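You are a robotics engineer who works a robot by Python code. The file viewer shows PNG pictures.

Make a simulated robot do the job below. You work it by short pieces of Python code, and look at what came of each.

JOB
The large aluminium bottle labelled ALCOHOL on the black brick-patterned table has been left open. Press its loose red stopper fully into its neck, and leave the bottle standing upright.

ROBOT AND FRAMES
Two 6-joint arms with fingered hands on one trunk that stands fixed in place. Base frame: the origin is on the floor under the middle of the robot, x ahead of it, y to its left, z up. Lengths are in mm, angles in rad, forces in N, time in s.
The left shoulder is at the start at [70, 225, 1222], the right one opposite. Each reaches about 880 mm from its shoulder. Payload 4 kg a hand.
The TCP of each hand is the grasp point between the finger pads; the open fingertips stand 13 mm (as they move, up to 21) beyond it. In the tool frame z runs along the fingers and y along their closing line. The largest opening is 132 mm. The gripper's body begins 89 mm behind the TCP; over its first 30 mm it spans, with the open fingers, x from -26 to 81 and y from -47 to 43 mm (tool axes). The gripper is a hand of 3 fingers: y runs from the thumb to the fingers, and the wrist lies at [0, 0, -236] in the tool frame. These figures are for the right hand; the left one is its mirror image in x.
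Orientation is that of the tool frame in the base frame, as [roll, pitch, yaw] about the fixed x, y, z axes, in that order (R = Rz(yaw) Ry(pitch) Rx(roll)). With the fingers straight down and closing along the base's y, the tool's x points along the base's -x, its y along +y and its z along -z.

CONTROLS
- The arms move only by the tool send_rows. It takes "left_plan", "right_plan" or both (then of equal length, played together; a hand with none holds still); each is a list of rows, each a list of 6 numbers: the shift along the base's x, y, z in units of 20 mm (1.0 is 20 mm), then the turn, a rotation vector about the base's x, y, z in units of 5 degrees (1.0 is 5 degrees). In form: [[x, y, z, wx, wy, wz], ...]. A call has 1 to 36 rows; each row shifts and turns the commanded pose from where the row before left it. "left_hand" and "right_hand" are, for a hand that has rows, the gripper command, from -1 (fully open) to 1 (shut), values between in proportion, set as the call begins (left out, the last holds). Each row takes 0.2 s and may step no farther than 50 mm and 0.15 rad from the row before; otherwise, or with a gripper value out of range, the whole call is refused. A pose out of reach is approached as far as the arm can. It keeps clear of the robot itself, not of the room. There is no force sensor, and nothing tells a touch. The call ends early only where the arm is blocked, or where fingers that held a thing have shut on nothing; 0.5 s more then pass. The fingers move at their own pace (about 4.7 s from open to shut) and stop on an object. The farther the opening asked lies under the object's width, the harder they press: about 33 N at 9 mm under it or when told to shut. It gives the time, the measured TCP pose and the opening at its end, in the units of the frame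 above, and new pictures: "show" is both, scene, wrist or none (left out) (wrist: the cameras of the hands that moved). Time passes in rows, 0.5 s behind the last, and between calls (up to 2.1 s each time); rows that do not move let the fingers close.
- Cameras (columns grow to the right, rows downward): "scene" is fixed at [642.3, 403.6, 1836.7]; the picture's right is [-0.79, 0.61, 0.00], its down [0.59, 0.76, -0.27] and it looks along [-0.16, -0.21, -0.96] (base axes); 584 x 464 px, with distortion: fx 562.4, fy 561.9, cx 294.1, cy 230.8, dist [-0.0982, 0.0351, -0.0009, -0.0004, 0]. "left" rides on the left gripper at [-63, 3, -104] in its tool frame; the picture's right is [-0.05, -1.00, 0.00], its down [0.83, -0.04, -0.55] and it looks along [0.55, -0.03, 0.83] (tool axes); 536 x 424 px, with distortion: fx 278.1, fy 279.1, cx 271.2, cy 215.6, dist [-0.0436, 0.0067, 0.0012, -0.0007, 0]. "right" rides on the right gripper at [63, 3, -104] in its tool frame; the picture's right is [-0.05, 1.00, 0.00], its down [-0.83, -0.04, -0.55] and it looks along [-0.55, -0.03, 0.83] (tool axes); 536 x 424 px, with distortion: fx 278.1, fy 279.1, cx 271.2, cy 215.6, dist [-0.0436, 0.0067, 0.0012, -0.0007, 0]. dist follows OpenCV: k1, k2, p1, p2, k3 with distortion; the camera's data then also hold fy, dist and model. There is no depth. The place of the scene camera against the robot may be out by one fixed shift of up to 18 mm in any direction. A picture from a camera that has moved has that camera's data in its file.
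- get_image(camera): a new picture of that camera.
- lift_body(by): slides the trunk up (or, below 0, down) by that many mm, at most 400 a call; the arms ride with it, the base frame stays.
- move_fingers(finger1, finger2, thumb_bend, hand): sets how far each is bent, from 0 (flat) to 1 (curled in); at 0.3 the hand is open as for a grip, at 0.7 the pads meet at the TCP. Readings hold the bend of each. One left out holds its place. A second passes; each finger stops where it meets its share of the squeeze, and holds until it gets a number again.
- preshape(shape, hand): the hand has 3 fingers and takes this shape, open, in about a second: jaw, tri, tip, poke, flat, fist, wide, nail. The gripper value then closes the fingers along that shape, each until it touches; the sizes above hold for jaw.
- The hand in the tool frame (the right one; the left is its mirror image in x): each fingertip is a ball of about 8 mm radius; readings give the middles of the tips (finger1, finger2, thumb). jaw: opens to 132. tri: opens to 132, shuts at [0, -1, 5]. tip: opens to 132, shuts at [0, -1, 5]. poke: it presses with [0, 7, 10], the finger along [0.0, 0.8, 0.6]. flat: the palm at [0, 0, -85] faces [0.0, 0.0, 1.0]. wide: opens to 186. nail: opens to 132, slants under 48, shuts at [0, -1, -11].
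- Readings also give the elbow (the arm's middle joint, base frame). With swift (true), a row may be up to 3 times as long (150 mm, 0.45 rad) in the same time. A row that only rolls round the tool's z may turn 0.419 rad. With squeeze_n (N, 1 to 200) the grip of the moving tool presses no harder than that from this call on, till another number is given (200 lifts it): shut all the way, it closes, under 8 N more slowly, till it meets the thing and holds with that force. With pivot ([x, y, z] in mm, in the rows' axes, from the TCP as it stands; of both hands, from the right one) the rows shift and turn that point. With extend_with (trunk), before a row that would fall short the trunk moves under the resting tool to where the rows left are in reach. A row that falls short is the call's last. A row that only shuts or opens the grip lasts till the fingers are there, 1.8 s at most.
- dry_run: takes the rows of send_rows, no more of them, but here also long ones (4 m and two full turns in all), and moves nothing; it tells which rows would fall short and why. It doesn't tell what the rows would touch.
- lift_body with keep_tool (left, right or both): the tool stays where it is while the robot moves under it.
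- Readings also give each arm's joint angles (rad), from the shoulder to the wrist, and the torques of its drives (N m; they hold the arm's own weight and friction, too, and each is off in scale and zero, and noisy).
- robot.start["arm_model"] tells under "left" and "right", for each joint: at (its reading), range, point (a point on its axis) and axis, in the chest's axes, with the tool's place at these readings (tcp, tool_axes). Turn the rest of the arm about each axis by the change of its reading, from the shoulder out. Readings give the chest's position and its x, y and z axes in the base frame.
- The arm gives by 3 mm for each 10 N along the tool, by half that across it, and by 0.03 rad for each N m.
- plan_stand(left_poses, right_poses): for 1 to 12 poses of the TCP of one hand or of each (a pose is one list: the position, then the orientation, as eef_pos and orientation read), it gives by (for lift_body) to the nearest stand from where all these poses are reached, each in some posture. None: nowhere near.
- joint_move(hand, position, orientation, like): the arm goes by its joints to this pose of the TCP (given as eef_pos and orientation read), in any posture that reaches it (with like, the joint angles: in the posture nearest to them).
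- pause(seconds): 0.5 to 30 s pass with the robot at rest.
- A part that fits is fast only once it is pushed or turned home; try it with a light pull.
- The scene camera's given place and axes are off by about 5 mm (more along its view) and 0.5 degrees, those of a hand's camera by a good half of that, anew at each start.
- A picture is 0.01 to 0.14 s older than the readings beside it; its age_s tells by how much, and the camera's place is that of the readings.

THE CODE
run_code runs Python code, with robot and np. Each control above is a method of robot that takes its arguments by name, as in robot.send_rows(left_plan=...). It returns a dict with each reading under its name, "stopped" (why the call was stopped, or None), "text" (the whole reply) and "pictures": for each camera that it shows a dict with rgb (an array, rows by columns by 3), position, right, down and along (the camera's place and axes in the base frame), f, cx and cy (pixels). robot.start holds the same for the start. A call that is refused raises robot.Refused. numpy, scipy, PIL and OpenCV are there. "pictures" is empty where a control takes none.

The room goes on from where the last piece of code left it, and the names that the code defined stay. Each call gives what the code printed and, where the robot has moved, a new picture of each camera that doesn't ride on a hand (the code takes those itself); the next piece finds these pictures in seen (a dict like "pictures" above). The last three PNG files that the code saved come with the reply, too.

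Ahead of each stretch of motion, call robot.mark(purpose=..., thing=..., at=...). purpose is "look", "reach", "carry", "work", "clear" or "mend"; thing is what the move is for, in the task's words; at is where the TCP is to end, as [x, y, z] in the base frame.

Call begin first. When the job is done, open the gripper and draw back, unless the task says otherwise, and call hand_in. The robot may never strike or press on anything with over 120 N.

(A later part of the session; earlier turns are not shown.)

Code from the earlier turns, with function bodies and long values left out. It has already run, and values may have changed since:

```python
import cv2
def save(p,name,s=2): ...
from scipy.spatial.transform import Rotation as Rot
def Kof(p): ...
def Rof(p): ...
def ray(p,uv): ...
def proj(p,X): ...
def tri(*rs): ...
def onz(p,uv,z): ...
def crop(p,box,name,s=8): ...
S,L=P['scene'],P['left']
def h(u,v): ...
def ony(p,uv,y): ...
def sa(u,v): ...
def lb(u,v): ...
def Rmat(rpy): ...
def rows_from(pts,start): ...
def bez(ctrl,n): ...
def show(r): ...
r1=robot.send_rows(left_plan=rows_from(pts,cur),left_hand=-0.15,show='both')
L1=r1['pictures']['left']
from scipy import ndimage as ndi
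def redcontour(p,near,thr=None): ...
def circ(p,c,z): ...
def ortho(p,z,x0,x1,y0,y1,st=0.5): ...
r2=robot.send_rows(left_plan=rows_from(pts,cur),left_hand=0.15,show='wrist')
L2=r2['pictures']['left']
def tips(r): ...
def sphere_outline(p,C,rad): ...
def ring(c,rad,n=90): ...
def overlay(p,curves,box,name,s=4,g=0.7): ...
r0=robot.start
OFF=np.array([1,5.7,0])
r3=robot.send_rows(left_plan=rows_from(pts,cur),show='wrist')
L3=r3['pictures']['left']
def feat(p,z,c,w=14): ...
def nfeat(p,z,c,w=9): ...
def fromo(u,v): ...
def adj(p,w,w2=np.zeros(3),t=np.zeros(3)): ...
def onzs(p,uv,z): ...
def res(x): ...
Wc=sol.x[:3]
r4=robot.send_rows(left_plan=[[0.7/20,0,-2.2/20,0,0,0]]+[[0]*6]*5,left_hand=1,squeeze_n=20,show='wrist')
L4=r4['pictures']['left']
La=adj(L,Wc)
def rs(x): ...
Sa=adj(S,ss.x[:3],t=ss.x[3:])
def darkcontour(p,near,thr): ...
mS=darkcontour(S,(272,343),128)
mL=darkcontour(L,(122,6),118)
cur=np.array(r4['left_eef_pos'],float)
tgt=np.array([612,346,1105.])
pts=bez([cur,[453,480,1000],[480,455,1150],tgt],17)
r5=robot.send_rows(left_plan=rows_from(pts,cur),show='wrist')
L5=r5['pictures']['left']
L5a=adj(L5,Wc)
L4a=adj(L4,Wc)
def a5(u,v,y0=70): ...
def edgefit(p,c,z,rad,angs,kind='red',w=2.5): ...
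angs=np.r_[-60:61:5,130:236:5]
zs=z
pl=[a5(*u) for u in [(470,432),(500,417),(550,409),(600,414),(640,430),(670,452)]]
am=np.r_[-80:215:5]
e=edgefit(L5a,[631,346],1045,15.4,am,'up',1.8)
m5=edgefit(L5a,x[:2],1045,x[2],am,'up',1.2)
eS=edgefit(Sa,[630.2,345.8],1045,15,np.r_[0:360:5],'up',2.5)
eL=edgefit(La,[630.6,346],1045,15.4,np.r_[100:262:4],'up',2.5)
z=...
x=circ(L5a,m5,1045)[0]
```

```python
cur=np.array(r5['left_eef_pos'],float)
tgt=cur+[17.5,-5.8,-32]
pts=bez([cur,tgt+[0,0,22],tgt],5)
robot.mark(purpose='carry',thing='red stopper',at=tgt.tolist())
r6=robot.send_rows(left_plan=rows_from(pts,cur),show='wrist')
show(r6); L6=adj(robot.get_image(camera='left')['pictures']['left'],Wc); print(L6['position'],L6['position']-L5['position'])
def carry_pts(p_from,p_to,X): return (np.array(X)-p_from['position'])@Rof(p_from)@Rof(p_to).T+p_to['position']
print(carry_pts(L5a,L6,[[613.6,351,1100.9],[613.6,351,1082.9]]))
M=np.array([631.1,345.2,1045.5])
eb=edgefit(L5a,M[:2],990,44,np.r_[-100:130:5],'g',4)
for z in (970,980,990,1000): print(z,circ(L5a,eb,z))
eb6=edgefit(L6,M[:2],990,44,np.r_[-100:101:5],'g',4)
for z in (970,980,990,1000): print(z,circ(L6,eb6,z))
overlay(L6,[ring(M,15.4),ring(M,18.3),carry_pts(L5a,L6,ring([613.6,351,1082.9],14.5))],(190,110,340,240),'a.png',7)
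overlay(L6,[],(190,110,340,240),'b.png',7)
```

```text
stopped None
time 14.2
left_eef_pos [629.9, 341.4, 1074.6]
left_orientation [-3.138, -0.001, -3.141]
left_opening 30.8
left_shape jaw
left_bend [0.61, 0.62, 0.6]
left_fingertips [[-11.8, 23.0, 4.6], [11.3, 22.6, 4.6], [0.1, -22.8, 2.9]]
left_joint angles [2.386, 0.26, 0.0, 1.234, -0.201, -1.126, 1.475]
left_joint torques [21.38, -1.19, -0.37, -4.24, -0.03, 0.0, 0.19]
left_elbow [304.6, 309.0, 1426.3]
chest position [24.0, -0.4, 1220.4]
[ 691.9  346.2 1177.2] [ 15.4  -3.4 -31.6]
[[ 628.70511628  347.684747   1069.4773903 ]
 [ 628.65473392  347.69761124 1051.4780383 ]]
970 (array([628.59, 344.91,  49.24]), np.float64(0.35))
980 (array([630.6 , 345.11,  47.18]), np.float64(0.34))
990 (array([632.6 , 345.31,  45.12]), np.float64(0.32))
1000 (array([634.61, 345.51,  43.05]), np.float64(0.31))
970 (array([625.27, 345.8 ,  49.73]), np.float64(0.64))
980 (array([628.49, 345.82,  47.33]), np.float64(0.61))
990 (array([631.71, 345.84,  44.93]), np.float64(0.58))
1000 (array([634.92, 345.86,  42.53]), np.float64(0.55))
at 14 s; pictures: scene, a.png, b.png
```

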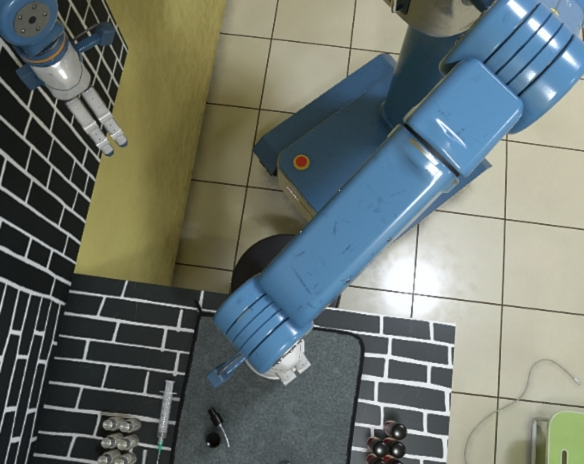

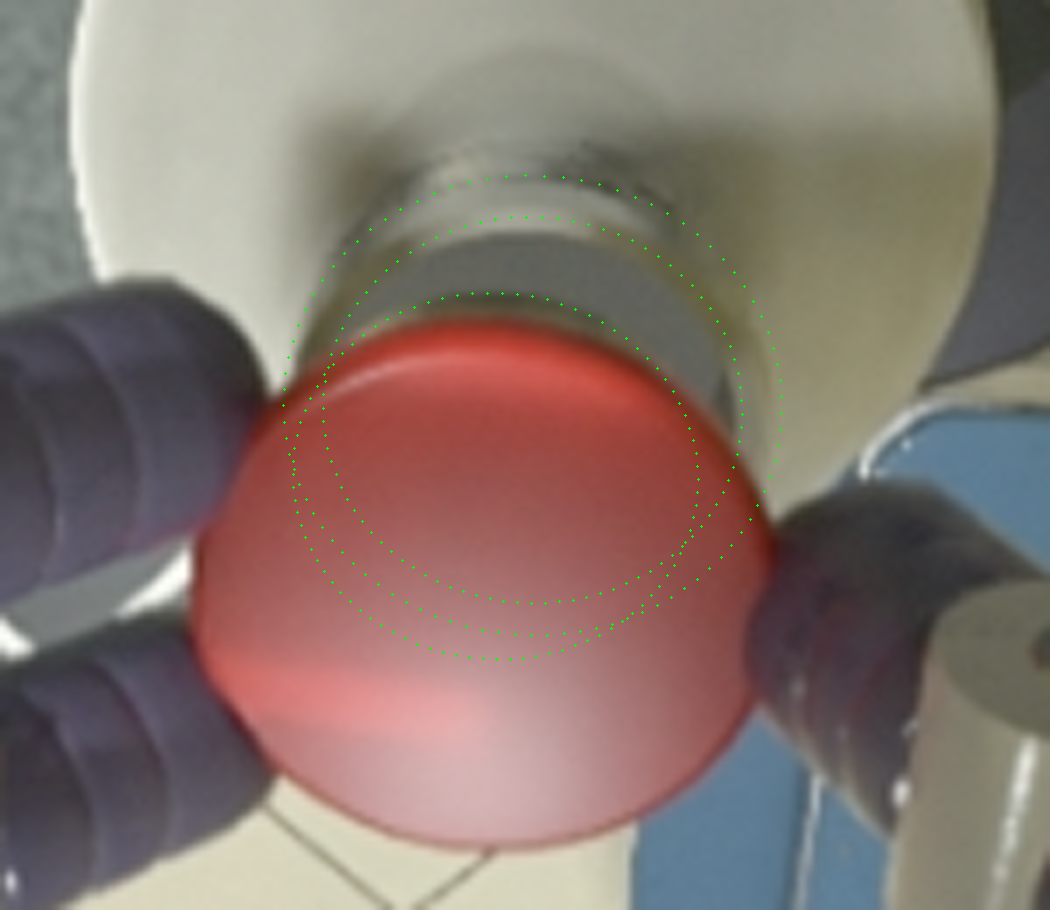

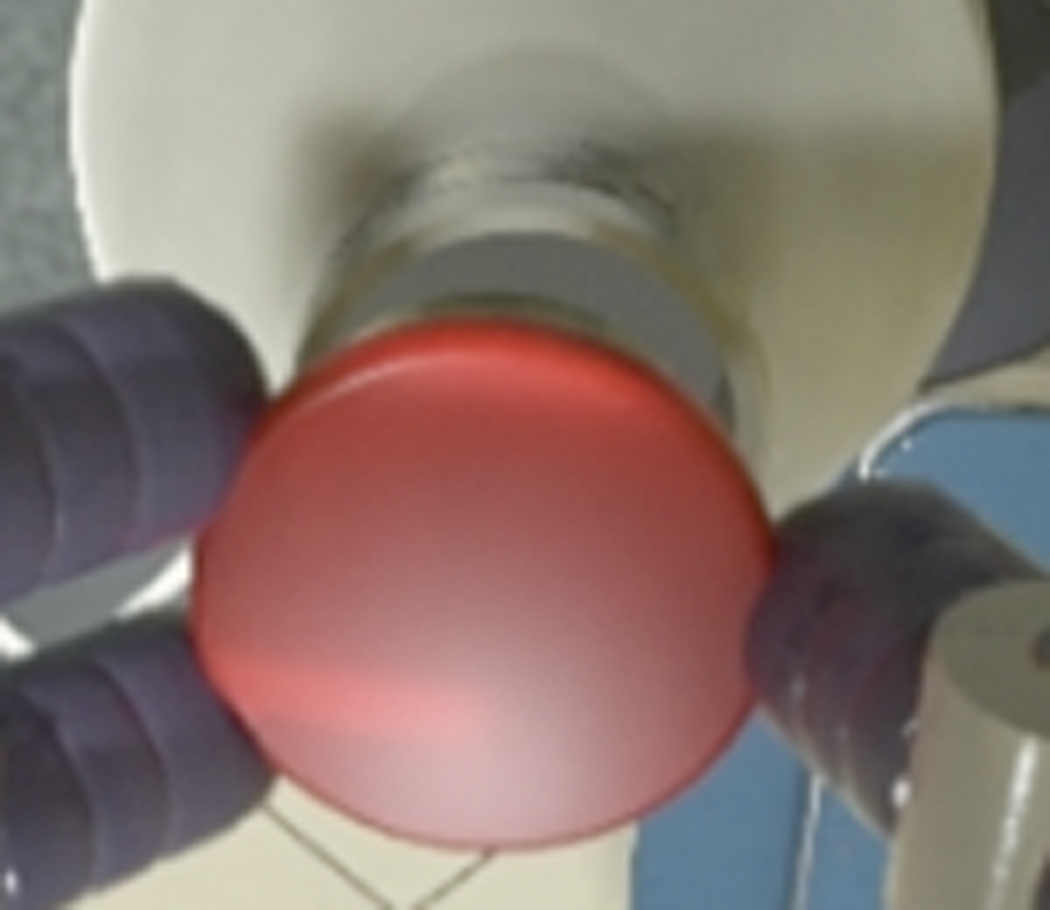

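```python
robot.mark(purpose='carry',thing='red stopper',at=[631.1,339.8,1061.6])
r7=robot.send_rows(left_plan=[[1.2/20,-1.6/20,-2/20,0,0,0],[0,0,-2.5/20,0,0,0],[0,0,-2.5/20,0,0,0],[0,0,-3/20,0,0,0],[0,0,-3/20,0,0,0]],show='wrist')
show(r7); L7=adj(robot.get_image(camera='left')['pictures']['left'],Wc); print(L7['position'],L7['position']-L6['position'])
print(carry_pts(L5a,L7,[[613.6,351,1100.9],[613.6,351,1082.9]]))
def body(p):
    e=edgefit(p,M[:2],982.5,46.7,np.r_[-100:101:5],'g',4); return circ(p,e,982.5)
def head(p):
    c=carry_pts(L5a,p,[613.6,351,1100.9]);z=c[2]
    e=edgefit(p,c[:2],z,18.8,angs); x=circ(p,e,z)[0]; e=edgefit(p,x[:2],z,x[2],angs,w=1.5); return c.round(2),circ(p,e,z)
print(body(L5a),body(L6),body(L7)); print(head(L6),head(L7))
overlay(L7,[ring(M,15.4),ring(M,18.3),carry_pts(L5a,L7,ring([613.6,351,1082.9],14.5))],(190,110,340,240),'a.png',7)
overlay(L7,[],(190,110,340,240),'b.png',7)
```

```text
stopped None
time 16.2
left_eef_pos [631.4, 339.6, 1060.4]
left_orientation [-3.138, -0.001, -3.141]
left_opening 30.3
left_shape jaw
left_bend [0.61, 0.62, 0.61]
left_fingertips [[-11.8, 23.0, 4.6], [11.3, 22.6, 4.6], [0.1, -22.8, 2.9]]
left_joint angles [2.365, 0.255, 0.0, 1.244, -0.197, -1.094, 1.478]
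left_joint torques [20.45, -1.94, -0.4, -4.44, 0.17, -0.02, 0.18]
left_elbow [308.9, 306.5, 1422.4]
chest position [23.9, -0.3, 1220.4]
[ 692.6  342.4 1165.6] [  0.7  -3.8 -11.6]
[[ 629.58790605  343.96105761 1057.76675773]
 [ 629.56848333  343.98489789 1039.76750275]]
(array([631.17, 345.1 ,  46.62]), np.float64(0.65)) (array([629.87, 345.83,  46.59]), np.float64(1.4)) (array([629.39, 344.5 ,  47.21]), np.float64(1.31))
(array([ 628.71,  347.68, 1069.48]), (array([628.68, 347.69,  19.24]), np.float64(0.33))) (array([ 629.59,  343.96, 1057.77]), (array([629.52, 343.89,  19.17]), np.float64(0.33)))
at 16 s; pictures: scene, a.png, b.png
```

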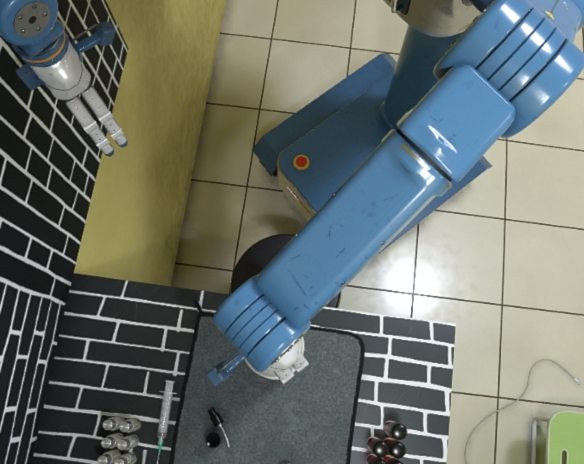

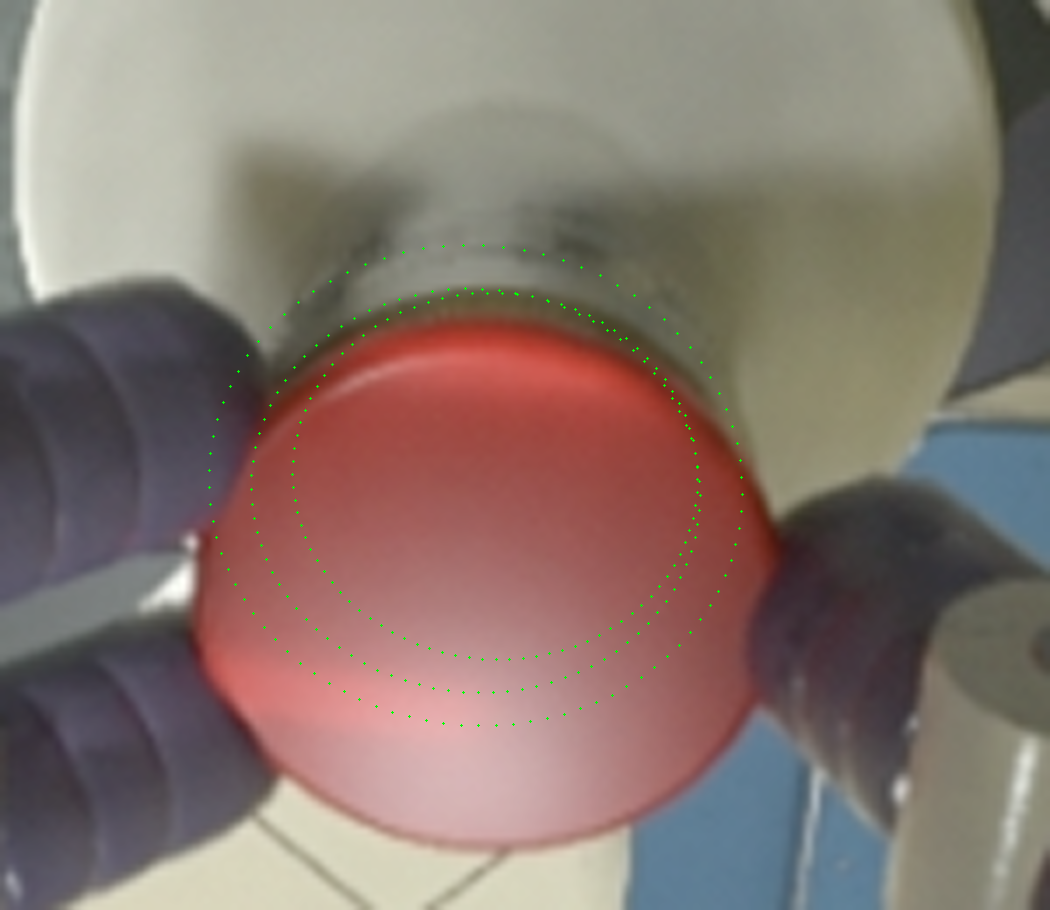

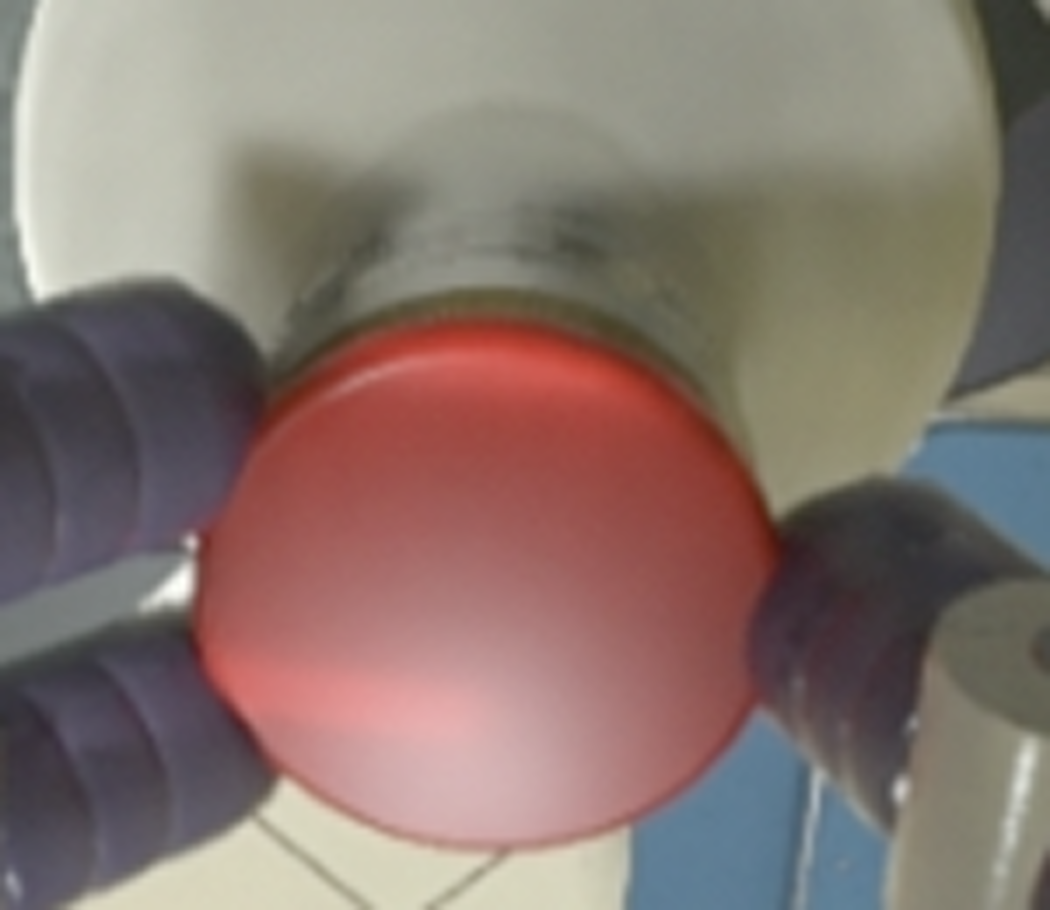

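```python
am_=robot.start['arm_model']['left']
def jac(r):
    q=np.array(r['left_joint angles'])-am_['at'];pt=np.array(am_['point'],float);ax=np.array(am_['axis'],float);tcp=np.array(am_['tcp'],float)
    for i in range(7):
        R=Rot.from_rotvec(ax[i]*q[i]).as_matrix()
        pt[i+1:]=(pt[i+1:]-pt[i])@R.T+pt[i];ax[i+1:]=ax[i+1:]@R.T;tcp=R@(tcp-pt[i])+pt[i]
    return np.cross(ax,tcp-pt)@np.array(r['chest axes'])/1000
def force(r,ref):
    J=jac(r);dt=np.array(r['left_joint torques'])-ref['left_joint torques'];w=np.array([1/1.,1/.6,0,1/.3,1/.1,1/.1,0])
    return -np.linalg.lstsq(J*w[:,None],dt*w,rcond=None)[0].round(1)
robot.mark(purpose='work',thing='red stopper',at=[631.1,339.8,1049])
r8=robot.send_rows(left_plan=[[0,0,-2.5/20,0,0,0]]*5,show='wrist')
show(r8); print('force on hand',force(r8,r7)); L8=adj(robot.get_image(camera='left')['pictures']['left'],Wc); print(L8['position'],L8['position']-L7['position'])
print(body(L8)); print(head(L8))
overlay(L8,[],(190,110,340,240),'b.png',7)
```

```text
stopped None
time 17.4
left_eef_pos [630.8, 337.7, 1053.1]
left_orientation [-3.141, 0.004, -3.14]
left_opening 30.6
left_shape jaw
left_bend [0.62, 0.62, 0.61]
left_fingertips [[-12.5, 22.7, 5.5], [11.3, 22.6, 4.6], [0.1, -22.8, 2.9]]
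left_joint angles [2.353, 0.257, 0.0, 1.251, -0.199, -1.072, 1.48]
left_joint torques [12.66, -0.46, -0.35, -1.65, 0.23, -0.06, 0.2]
left_elbow [312.7, 307.0, 1420.5]
chest position [22.3, -0.6, 1222.7]
force on hand [-0.3  0.1 11. ]
[ 692.2  342.7 1157.6] [-0.4  0.3 -8. ]
(array([630.02, 344.75,  46.86]), np.float64(1.33))
(array([ 629.49,  344.39, 1049.6 ]), (array([628.89, 344.29,  19.35]), np.float64(0.25)))
at 17 s; pictures: scene, b.png
```

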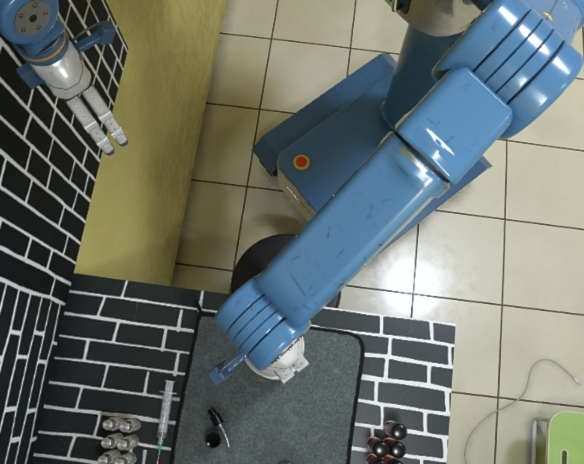

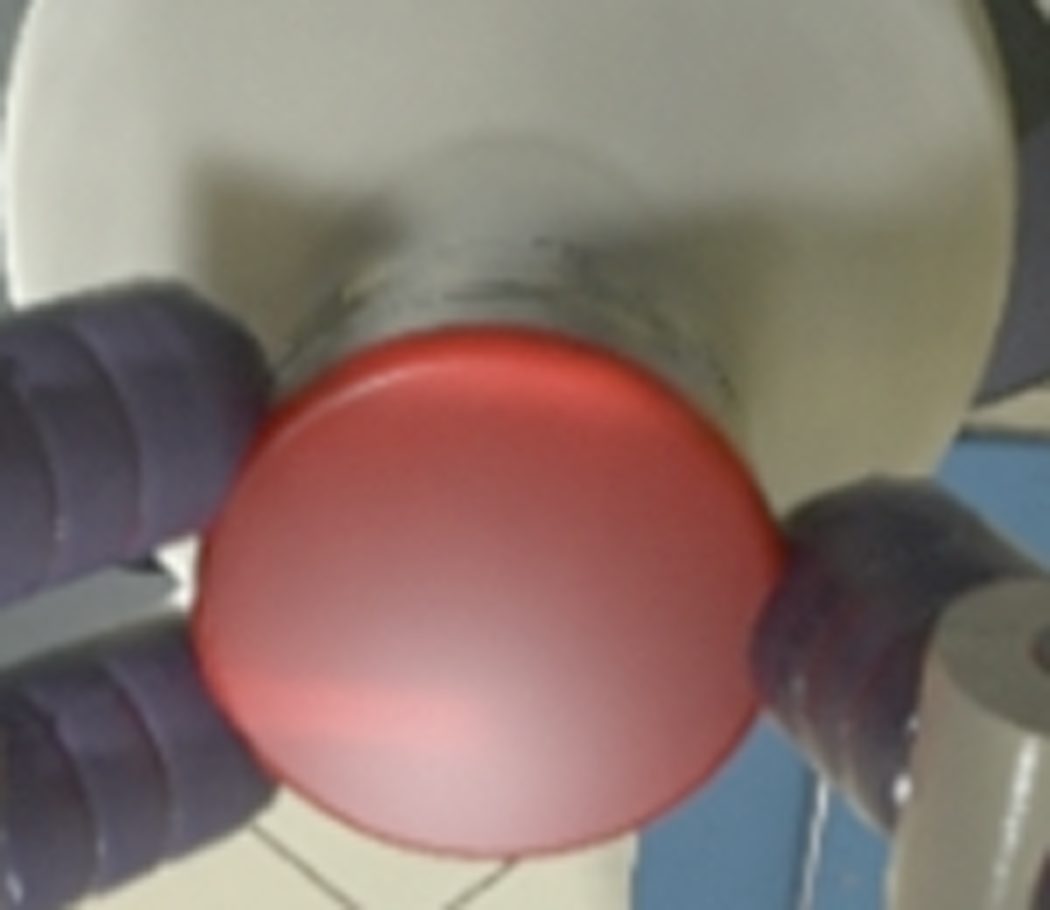

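```python
robot.mark(purpose='work',thing='red stopper',at=[631,339.5,1073])
r9=robot.send_rows(left_plan=[[0,0,4/20,0,0,0],[0]*6],left_hand=0.33)
print(r9['left_opening'],r9['left_eef_pos'],r9['stopped'])
L9=adj(robot.get_image(camera='left')['pictures']['left'],Wc)
if r9['left_opening']>39:
    r10=robot.send_rows(left_plan=[[0,0,10/20,0,0,0]]*2)
    show(r10); L10=adj(robot.get_image(camera='left')['pictures']['left'],Wc)
    overlay(L10,[],(190,110,340,240),'b.png',7)
overlay(L9,[],(190,110,340,240),'a.png',7)
def headz(p,z,an=angs,c=(630,345)):
    e=edgefit(p,c,z,18.8,an); x=circ(p,e,z)[0]; e=edgefit(p,x[:2],z,x[2],an,w=1.5); return circ(p,e,z)
for p in (L9,L10):
    print(p['position'],body(p))
    for z in (1048,1050,1052): print(z,headz(p,z))
```

```text
44.0 [631.6, 339.1, 1050.2] None
stopped None
time 19.1
left_eef_pos [629.4, 339.7, 1074.7]
left_orientation [-3.137, 0.0, -3.14]
left_opening 44.5
left_shape jaw
left_bend [0.56, 0.57, 0.56]
left_fingertips [[-11.5, 29.6, 4.7], [11.8, 30.3, 5.2], [0.8, -30.9, 5.3]]
left_joint angles [2.382, 0.255, 0.0, 1.232, -0.197, -1.122, 1.477]
left_joint torques [20.41, -2.02, -0.37, -4.69, 0.06, -0.13, 0.15]
left_elbow [305.9, 305.1, 1429.5]
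chest position [22.7, 0.3, 1221.3]
[ 693.2  342.3 1156.1] (array([629.86, 345.14,  47.29]), np.float64(1.31))
1048 (array([627.88, 345.  ,  19.9 ]), np.float64(0.22))
1050 (array([629.08, 344.95,  19.54]), np.float64(0.23))
1052 (array([630.29, 344.89,  19.17]), np.float64(0.22))
[ 693.2  343.6 1178.6] (array([630.21, 345.55,  47.02]), np.float64(1.34))
1048 (array([628.36, 345.58,  19.7 ]), np.float64(0.17))
1050 (array([629.35, 345.55,  19.4 ]), np.float64(0.17))
1052 (array([630.34, 345.53,  19.11]), np.float64(0.17))
at 19 s; pictures: scene, b.png, a.png
```

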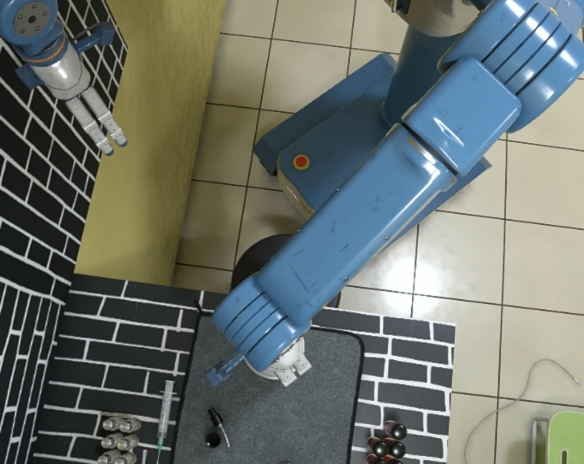

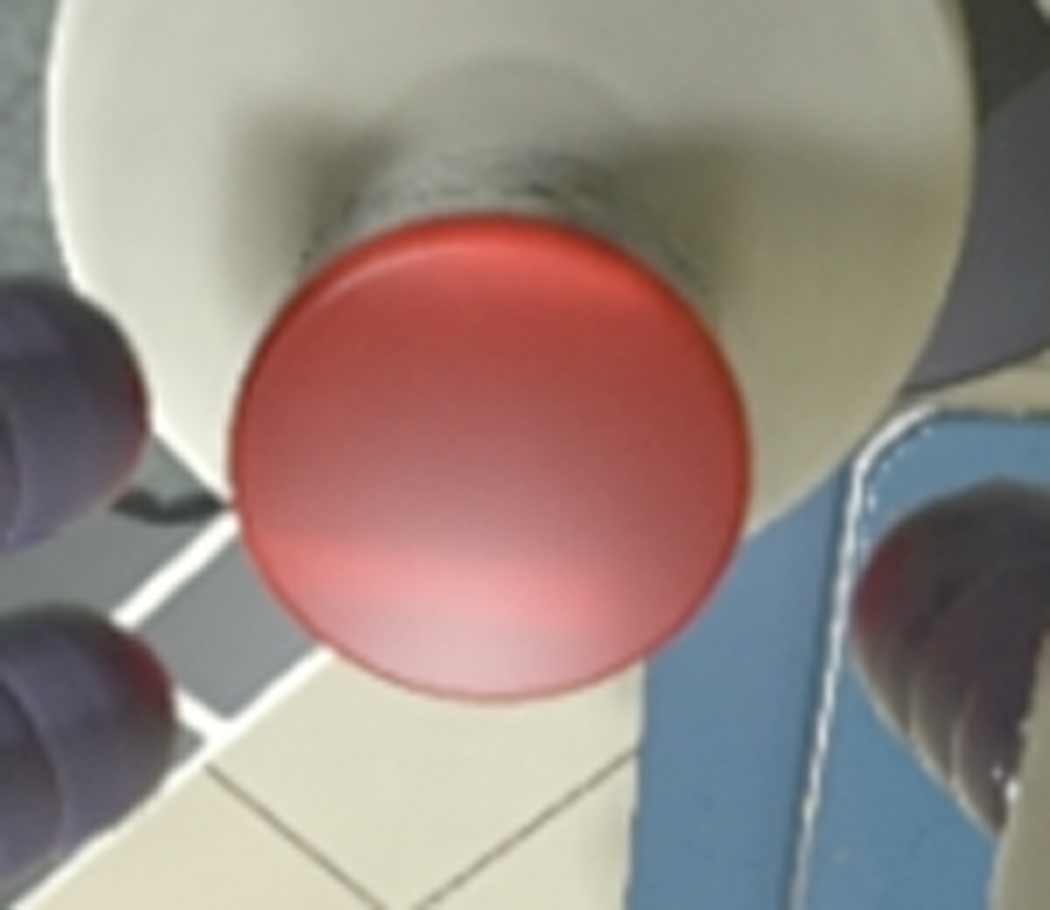

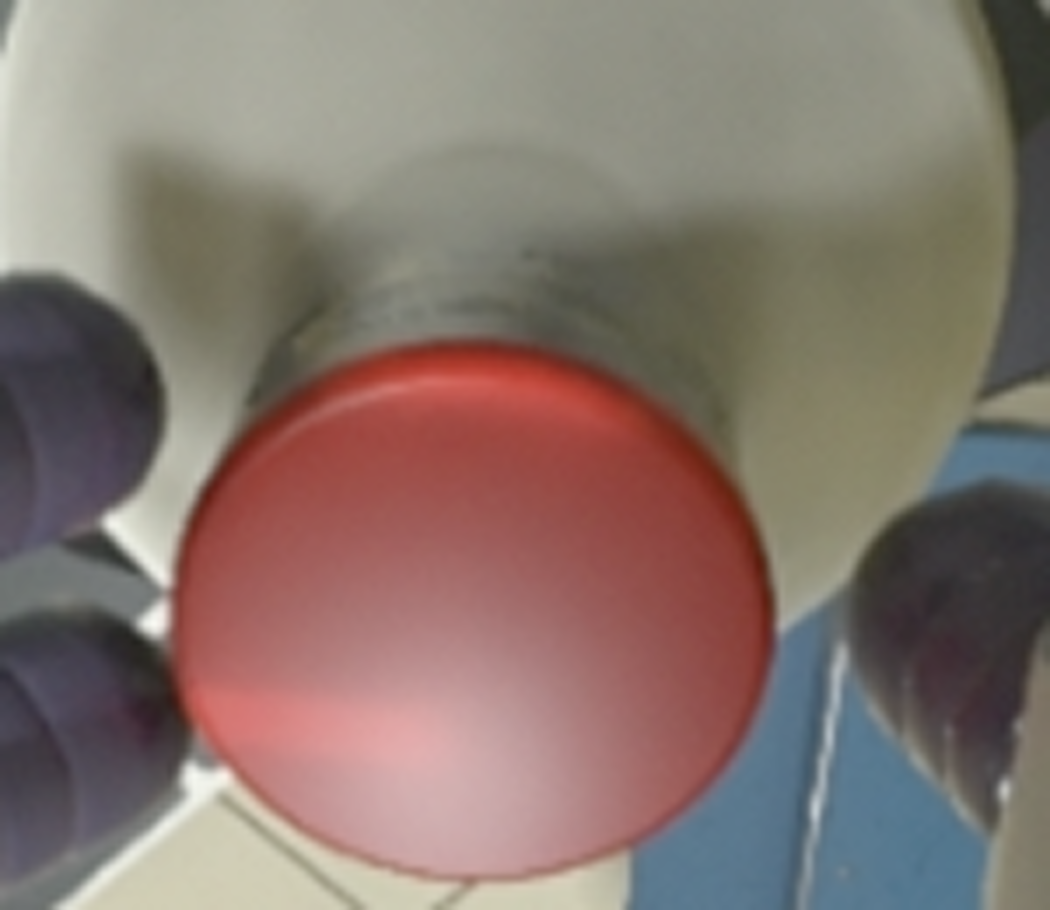

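```python
robot.mark(purpose='work',thing='red stopper',at=[630.5,339.5,1062])
r11=robot.send_rows(left_plan=[[0]*6],left_hand=1,squeeze_n=200)
show(r11); L11=adj(robot.get_image(camera='left')['pictures']['left'],Wc)
overlay(L11,[],(190,110,340,240),'a.png',7)
if r11['left_opening']<6:
    r12=robot.send_rows(left_plan=[[0.5/20,0,-5/20,0,0,0]]+[[0,0,-3/20,0,0,0]]*5)
    show(r12); print('force',force(r12,r11)); L12=adj(robot.get_image(camera='left')['pictures']['left'],Wc)
    overlay(L12,[],(190,110,340,240),'b.png',7); save(L12,'left.png')
    print(L12['position'],body(L12))
    for z in (1048,1050,1052): print(z,headz(L12,z,np.r_[-60:31:5]))
```

```text
stopped None
time 21.6
left_eef_pos [629.5, 339.8, 1074.2]
left_orientation [-3.137, -0.002, -3.14]
left_opening 0.0
left_shape jaw
left_bend [0.72, 0.72, 0.7]
left_fingertips [[-12.1, 3.3, 3.8], [12.6, 3.4, 4.4], [0.2, -3.8, 3.3]]
left_joint angles [2.381, 0.255, 0.0, 1.232, -0.197, -1.124, 1.477]
left_joint torques [20.81, -1.62, -0.33, -4.4, 0.08, -0.05, 0.16]
left_elbow [304.4, 305.0, 1428.2]
chest position [22.9, 0.3, 1221.3]
stopped None
time 23.1
left_eef_pos [630.6, 337.2, 1065.2]
left_orientation [3.14, 0.006, 3.141]
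left_opening 0.0
left_shape jaw
left_bend [0.75, 0.75, 0.76]
left_fingertips [[-12.5, -2.2, 1.4], [12.2, -0.5, 0.8], [0.7, 3.1, -1.0]]
left_joint angles [2.36, 0.253, 0.0, 1.234, -0.194, -1.094, 1.478]
left_joint torques [8.04, -1.03, -0.46, -0.92, 0.64, -0.06, 0.15]
left_elbow [312.7, 304.9, 1423.5]
chest position [19.5, -1.1, 1221.8]
force [-1.   2.4 14.6]
[ 692.6  341.3 1168.3] (array([629.23, 343.71,  46.99]), np.float64(1.42))
1048 (array([629.74, 341.76,  18.43]), np.float64(0.13))
1050 (array([630.86, 341.78,  18.06]), np.float64(0.11))
1052 (array([631.91, 341.72,  17.73]), np.float64(0.11))
at 23 s; pictures: scene, a.png, b.png, left.png
```

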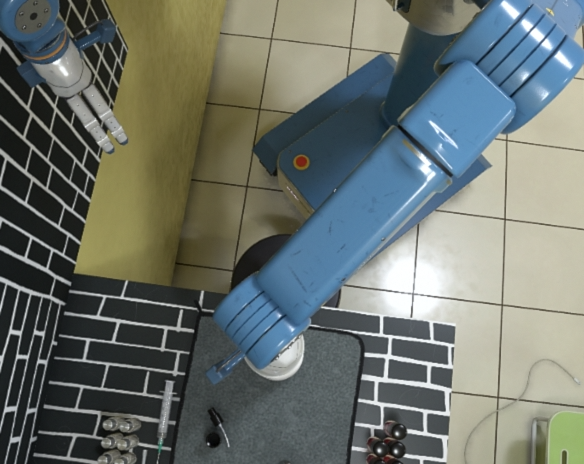

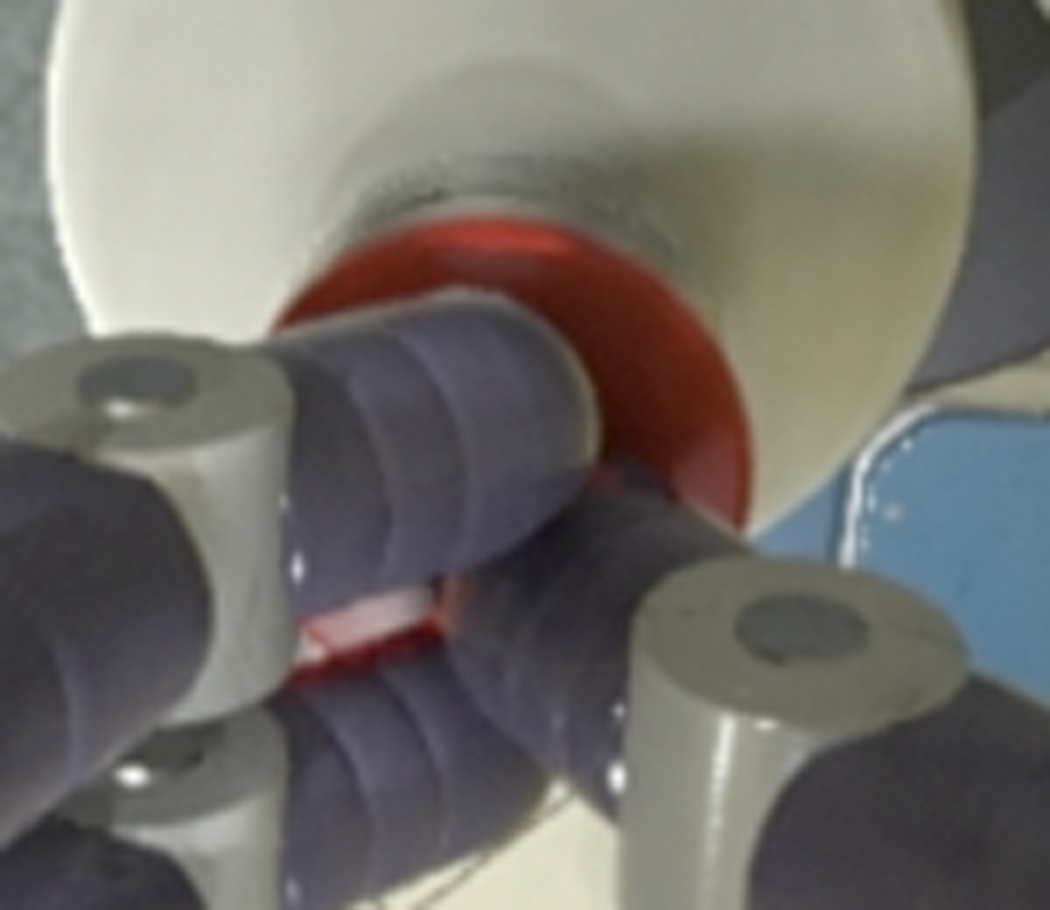

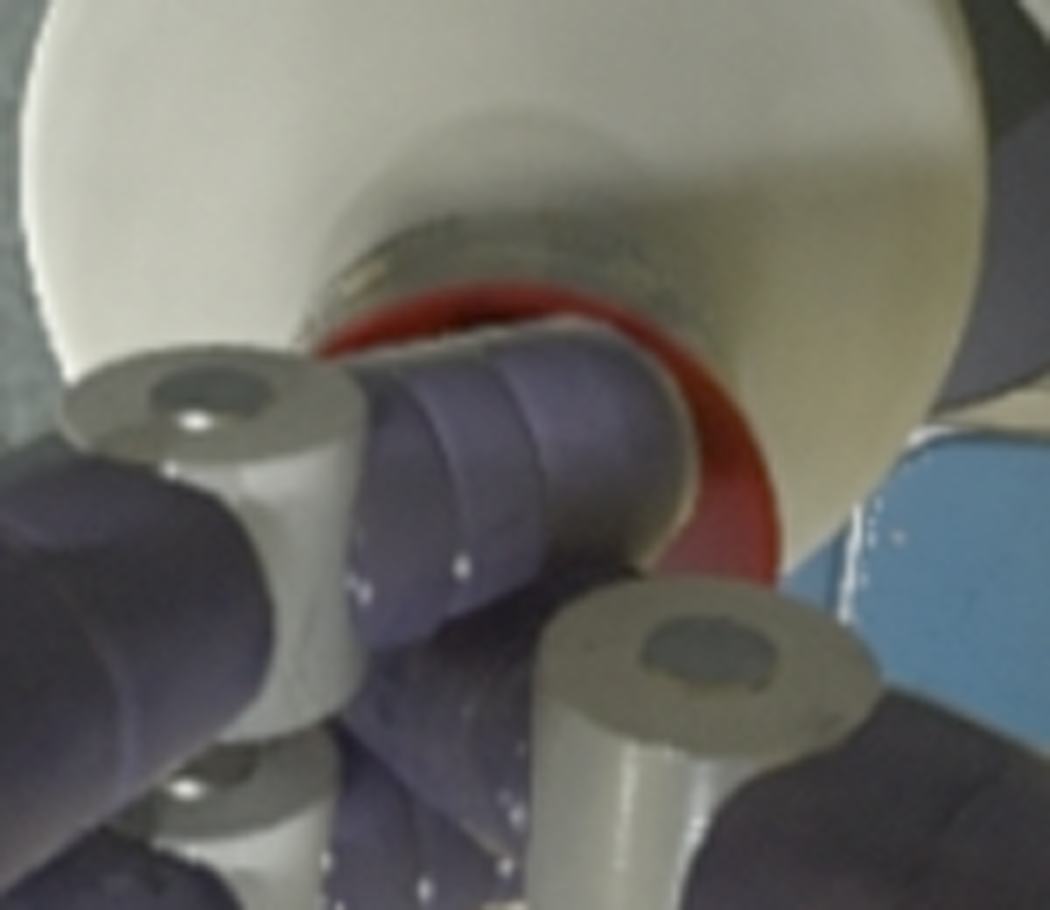

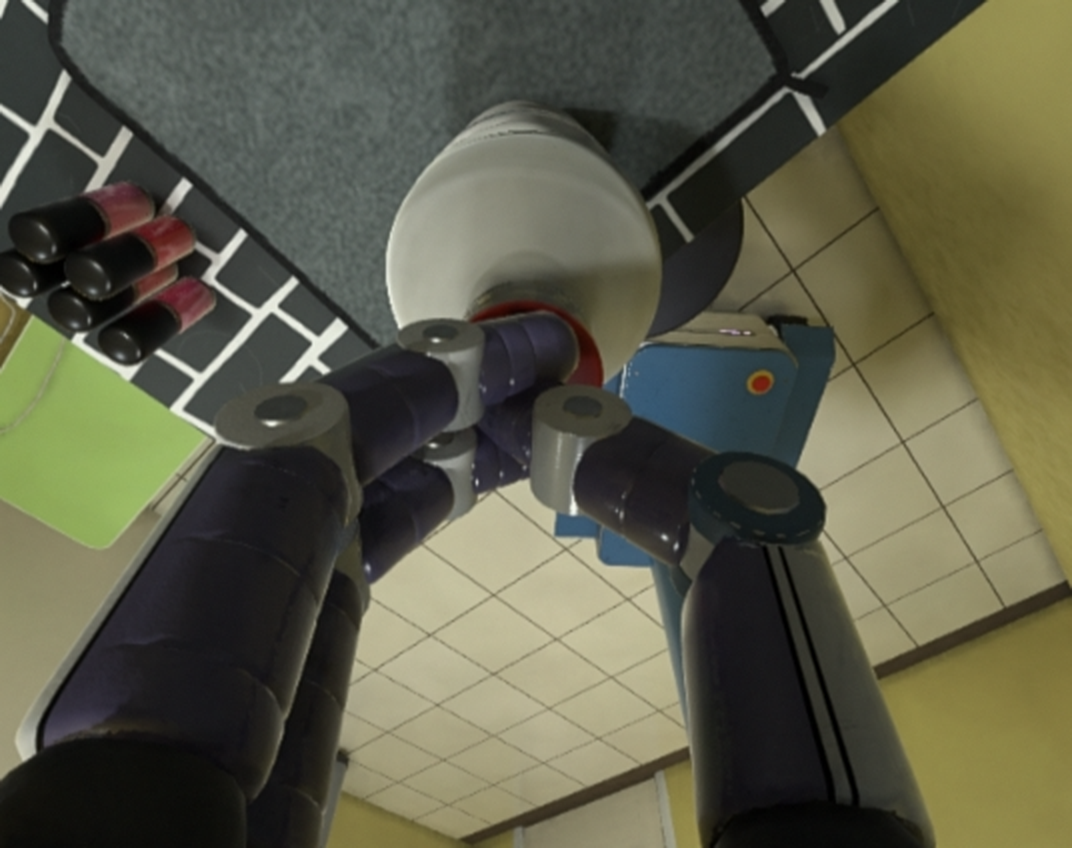

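```python
def a7(u,v): return (190+(u+.5)/7-.5,110+(v+.5)/7-.5)
def gauge(p,arc,edge):
    # height of the stopper's near edge, taking the bottle's x from the arc at the neck's foot
    A=onz(p,a7(*arc),1020); o,d=ray(p,a7(*edge)); return A[0].round(2),(o+d*((A[0]-2)-o[0])/d[0])[2].round(2)
print(gauge(L9,(490,145),(480,340)),gauge(L10,(505,59),(495,214)),gauge(L11,(505,60),(495,216)),gauge(L12,(505,108),(500,282)))
robot.mark(purpose='work',thing='red stopper',at=[630.5,339.5,1058])
r13=robot.send_rows(left_plan=[[0,1.8/20,-2/20,0,0,0]]+[[0,.8/20,-3.3/20,0,0,0]]*3)
show(r13); print('force',force(r13,r11)); L13=adj(robot.get_image(camera='left')['pictures']['left'],Wc)
overlay(L13,[],(190,110,340,240),'b.png',7); save(L13,'left.png')
print(L13['position'],body(L13))
```

```text
(np.float64(651.48), np.float64(1050.38)) (np.float64(651.71), np.float64(1051.37)) (np.float64(651.8), np.float64(1051.35)) (np.float64(651.39), np.float64(1051.58))
stopped None
time 24.1
left_eef_pos [630.5, 341.1, 1063.8]
left_orientation [3.14, 0.014, -3.141]
left_opening 0.0
left_shape jaw
left_bend [0.76, 0.75, 0.77]
left_fingertips [[-13.4, -3.8, -0.1], [11.7, -2.0, 0.2], [0.5, 3.1, -2.0]]
left_joint angles [2.351, 0.262, 0.0, 1.227, -0.199, -1.086, 1.471]
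left_joint torques [-5.55, 1.23, -0.41, 3.09, 0.22, -0.01, 0.14]
left_elbow [314.1, 310.1, 1419.1]
chest position [17.1, -2.8, 1220.4]
force [-2.1  0.1 32.3]
[ 690.8  344.6 1166.5] (array([629.31, 346.43,  46.52]), np.float64(1.31))
at 24 s; pictures: scene, b.png, left.png
```

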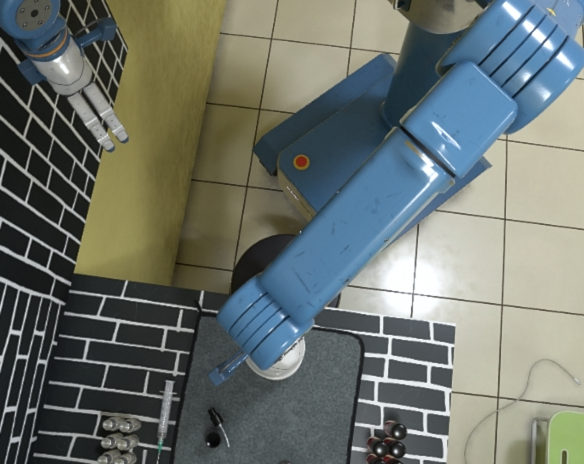

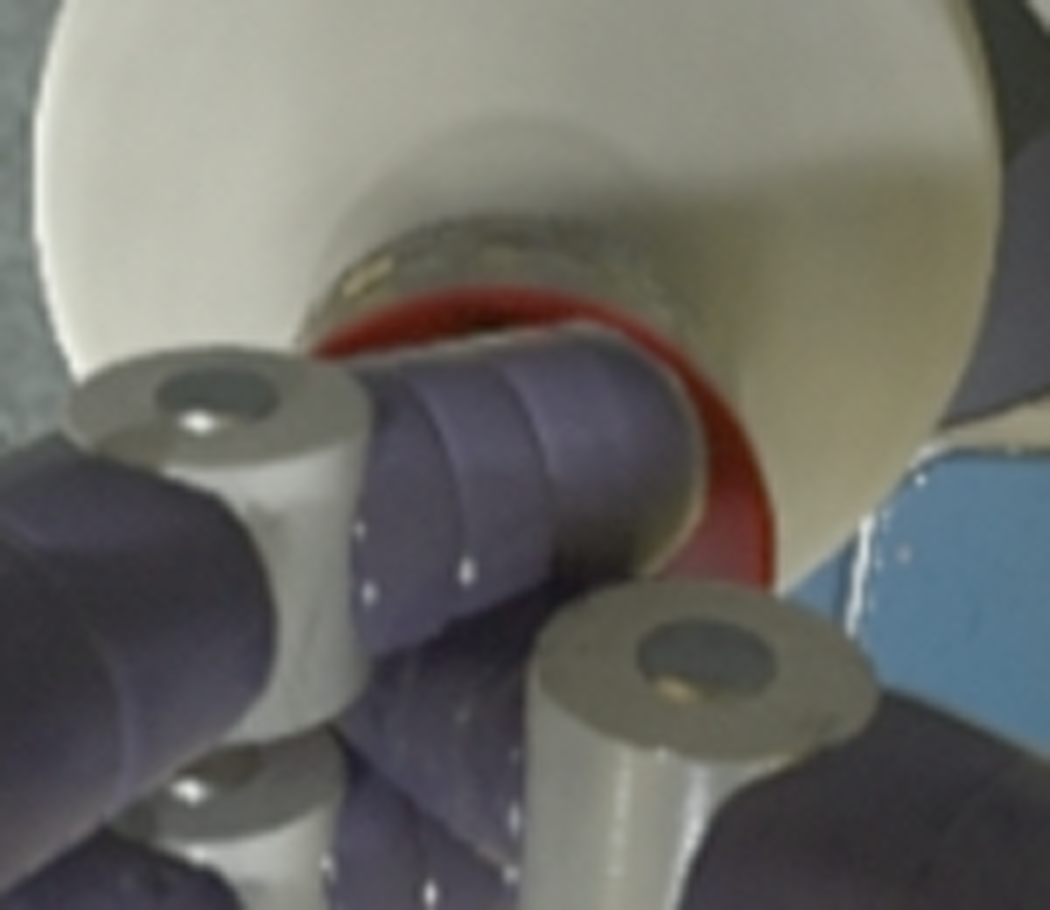

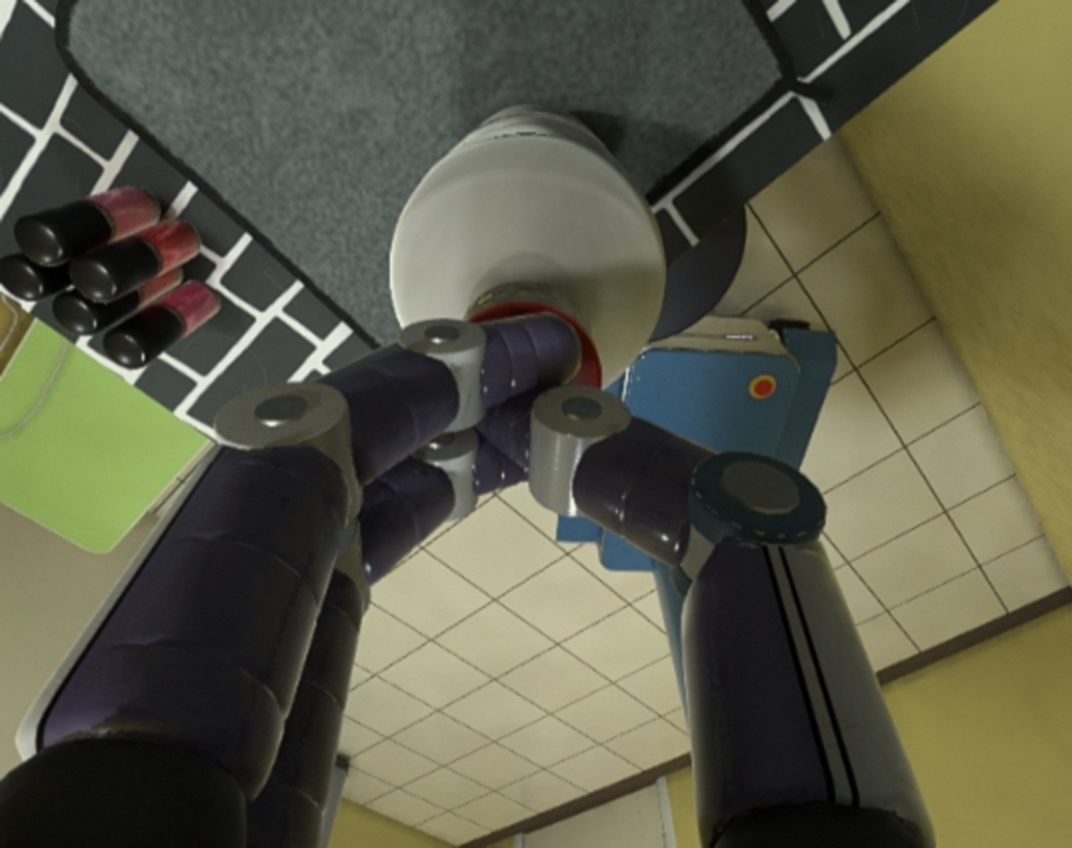

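```python
for r in (r7,r8,r11,r12,r13):
    print(r['chest position'],r['chest axes'][0],r['chest axes'][1],r['right_eef_pos'],r['left_eef_pos'])
print(jac(r13).round(3))
def gauge2(p,verbose=False):
    ims=np.asarray(p['rgb']).astype(np.float32)
    b=body(p)[0]
    g=ims.mean(2); red=ims[...,0]-(ims[...,1]+ims[...,2])/2
    rr=np.linspace(-4,4,161); an=np.radians(np.linspace(-20,20,21))
    def prof(m,z,R):
        out=[]
        for a in an:
            uv=proj(p,np.c_[630+R*np.cos(a)+rr,b[1]+R*np.sin(a)+0*rr,z+0*rr]); out.append(ndi.map_coordinates(m,[uv[:,1],uv[:,0]],order=3))
        return np.mean(out,0)
    xa=630+21.5+rr[np.argmax(ndi.gaussian_filter1d(prof(g,1020,21.5),4,order=1))]
    v=prof(red,1050,19);xe=630+19+rr[np.argmin(ndi.gaussian_filter1d(v,4,order=1))]
    v=prof(ims[...,1],1050,19);xg=630+19+rr[np.argmax(ndi.gaussian_filter1d(v,4,order=1)[:120])]
    o=p['position'];f=lambda xe:o[2]+(1050-o[2])*(xa-2-o[0])/(xe-o[0])
    return np.round([xa,xe,xg,f(xe),f(xg)],2)
for p in (L8,L9,L10,L11,L12,L13): print(gauge2(p))
for p,c,z in ((adj(L3,Wc),[451.8,485.35],816.7),(L9,[630,344.9],1051.5),(L10,[630,345.5],1051.5)):
    e=edgefit(p,c,z,19,np.r_[0:360:5],w=1.5);Q=onzs(p,e,z)[:,:2];print(cv2.fitEllipse((Q-c).astype(np.float32)))
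```

```text
[23.9, -0.3, 1220.4] [0.9998, 0.0, -0.0192] [0.0, 1.0, -0.0001] [643.1, -82.3, 1112.2] [631.4, 339.6, 1060.4]
[22.3, -0.6, 1222.7] [0.9998, 0.0, -0.018] [0.0, 1.0, 0.0005] [640.4, -83.0, 1111.9] [630.8, 337.7, 1053.1]
[22.9, 0.3, 1221.3] [0.9998, 0.0, -0.0192] [0.0, 1.0, 0.0] [642.7, -82.1, 1112.1] [629.5, 339.8, 1074.2]
[19.5, -1.1, 1221.8] [0.9999, 0.0, -0.0164] [0.0, 1.0, 0.0011] [640.5, -84.3, 1112.9] [630.6, 337.2, 1065.2]
[17.1, -2.8, 1220.4] [0.9999, 0.0, -0.0142] [0.0, 1.0, 0.0024] [637.4, -84.8, 1114.5] [630.5, 341.1, 1063.8]
[[ 0.149 -0.001  0.546]
 [-0.084  0.281 -0.083]
 [ 0.     0.     0.   ]
 [-0.33  -0.119 -0.301]
 [ 0.021 -0.208  0.001]
 [ 0.235  0.024  0.008]
 [-0.    -0.    -0.   ]]
[ 651.3   648.65  649.15 1051.61 1050.37]
[ 651.6   648.85  649.4  1051.79 1050.48]
[ 651.7   648.9   649.45 1052.32 1050.73]
[ 651.7   649.1   649.3  1051.73 1051.16]
[ 651.35  648.85  648.65 1051.35 1051.88]
[ 650.65  648.5   648.3  1050.41 1050.96]
((2.3045111447572708e-05, -0.1293635070323944), (37.287567138671875, 38.169593811035156), 97.42285919189453)
((-0.011988388374447823, 0.02413647621870041), (37.710262298583984, 38.88771057128906), 87.19998168945312)
((0.08839473128318787, -0.05360810458660126), (37.68901824951172, 38.621849060058594), 91.52631378173828)
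at 24 s; pictures: none, as the robot has not moved
```

```python
robot.mark(purpose='work',thing='red stopper',at=[630.5,340,1061])
r14=robot.send_rows(left_plan=[[0.3/20,0,-2.6/20,0,0,0]]*3+[[0]*6])
show(r14); print('force',force(r14,r11),r14['chest axes'][0]); L14=adj(robot.get_image(camera='left')['pictures']['left'],Wc)
overlay(L14,[],(190,110,340,240),'b.png',7)
print(L14['position'],body(L14),gauge2(L14))
```

```text
stopped None
time 25.4
left_eef_pos [631.1, 338.7, 1056.4]
left_orientation [-3.141, 0.016, -3.141]
left_opening 0.0
left_shape jaw
left_bend [0.79, 0.79, 0.9]
left_fingertips [[-11.8, -11.0, -4.0], [11.9, -10.4, -5.3], [0.2, 9.3, -5.5]]
left_joint angles [2.34, 0.262, 0.0, 1.227, -0.194, -1.075, 1.47]
left_joint torques [-8.51, 2.03, -0.36, 4.65, -0.42, -0.04, 0.11]
left_elbow [315.1, 306.7, 1418.0]
chest position [18.0, -2.8, 1222.8]
force [-1.9 -2.7 38.2] [0.9999, 0.0, -0.0138]
[ 691.6  342.9 1162.2] (array([629.67, 344.63,  47.02]), np.float64(1.3)) [ 651.2   649.1   648.65 1050.26 1051.44]
at 25 s; pictures: scene, b.png
```

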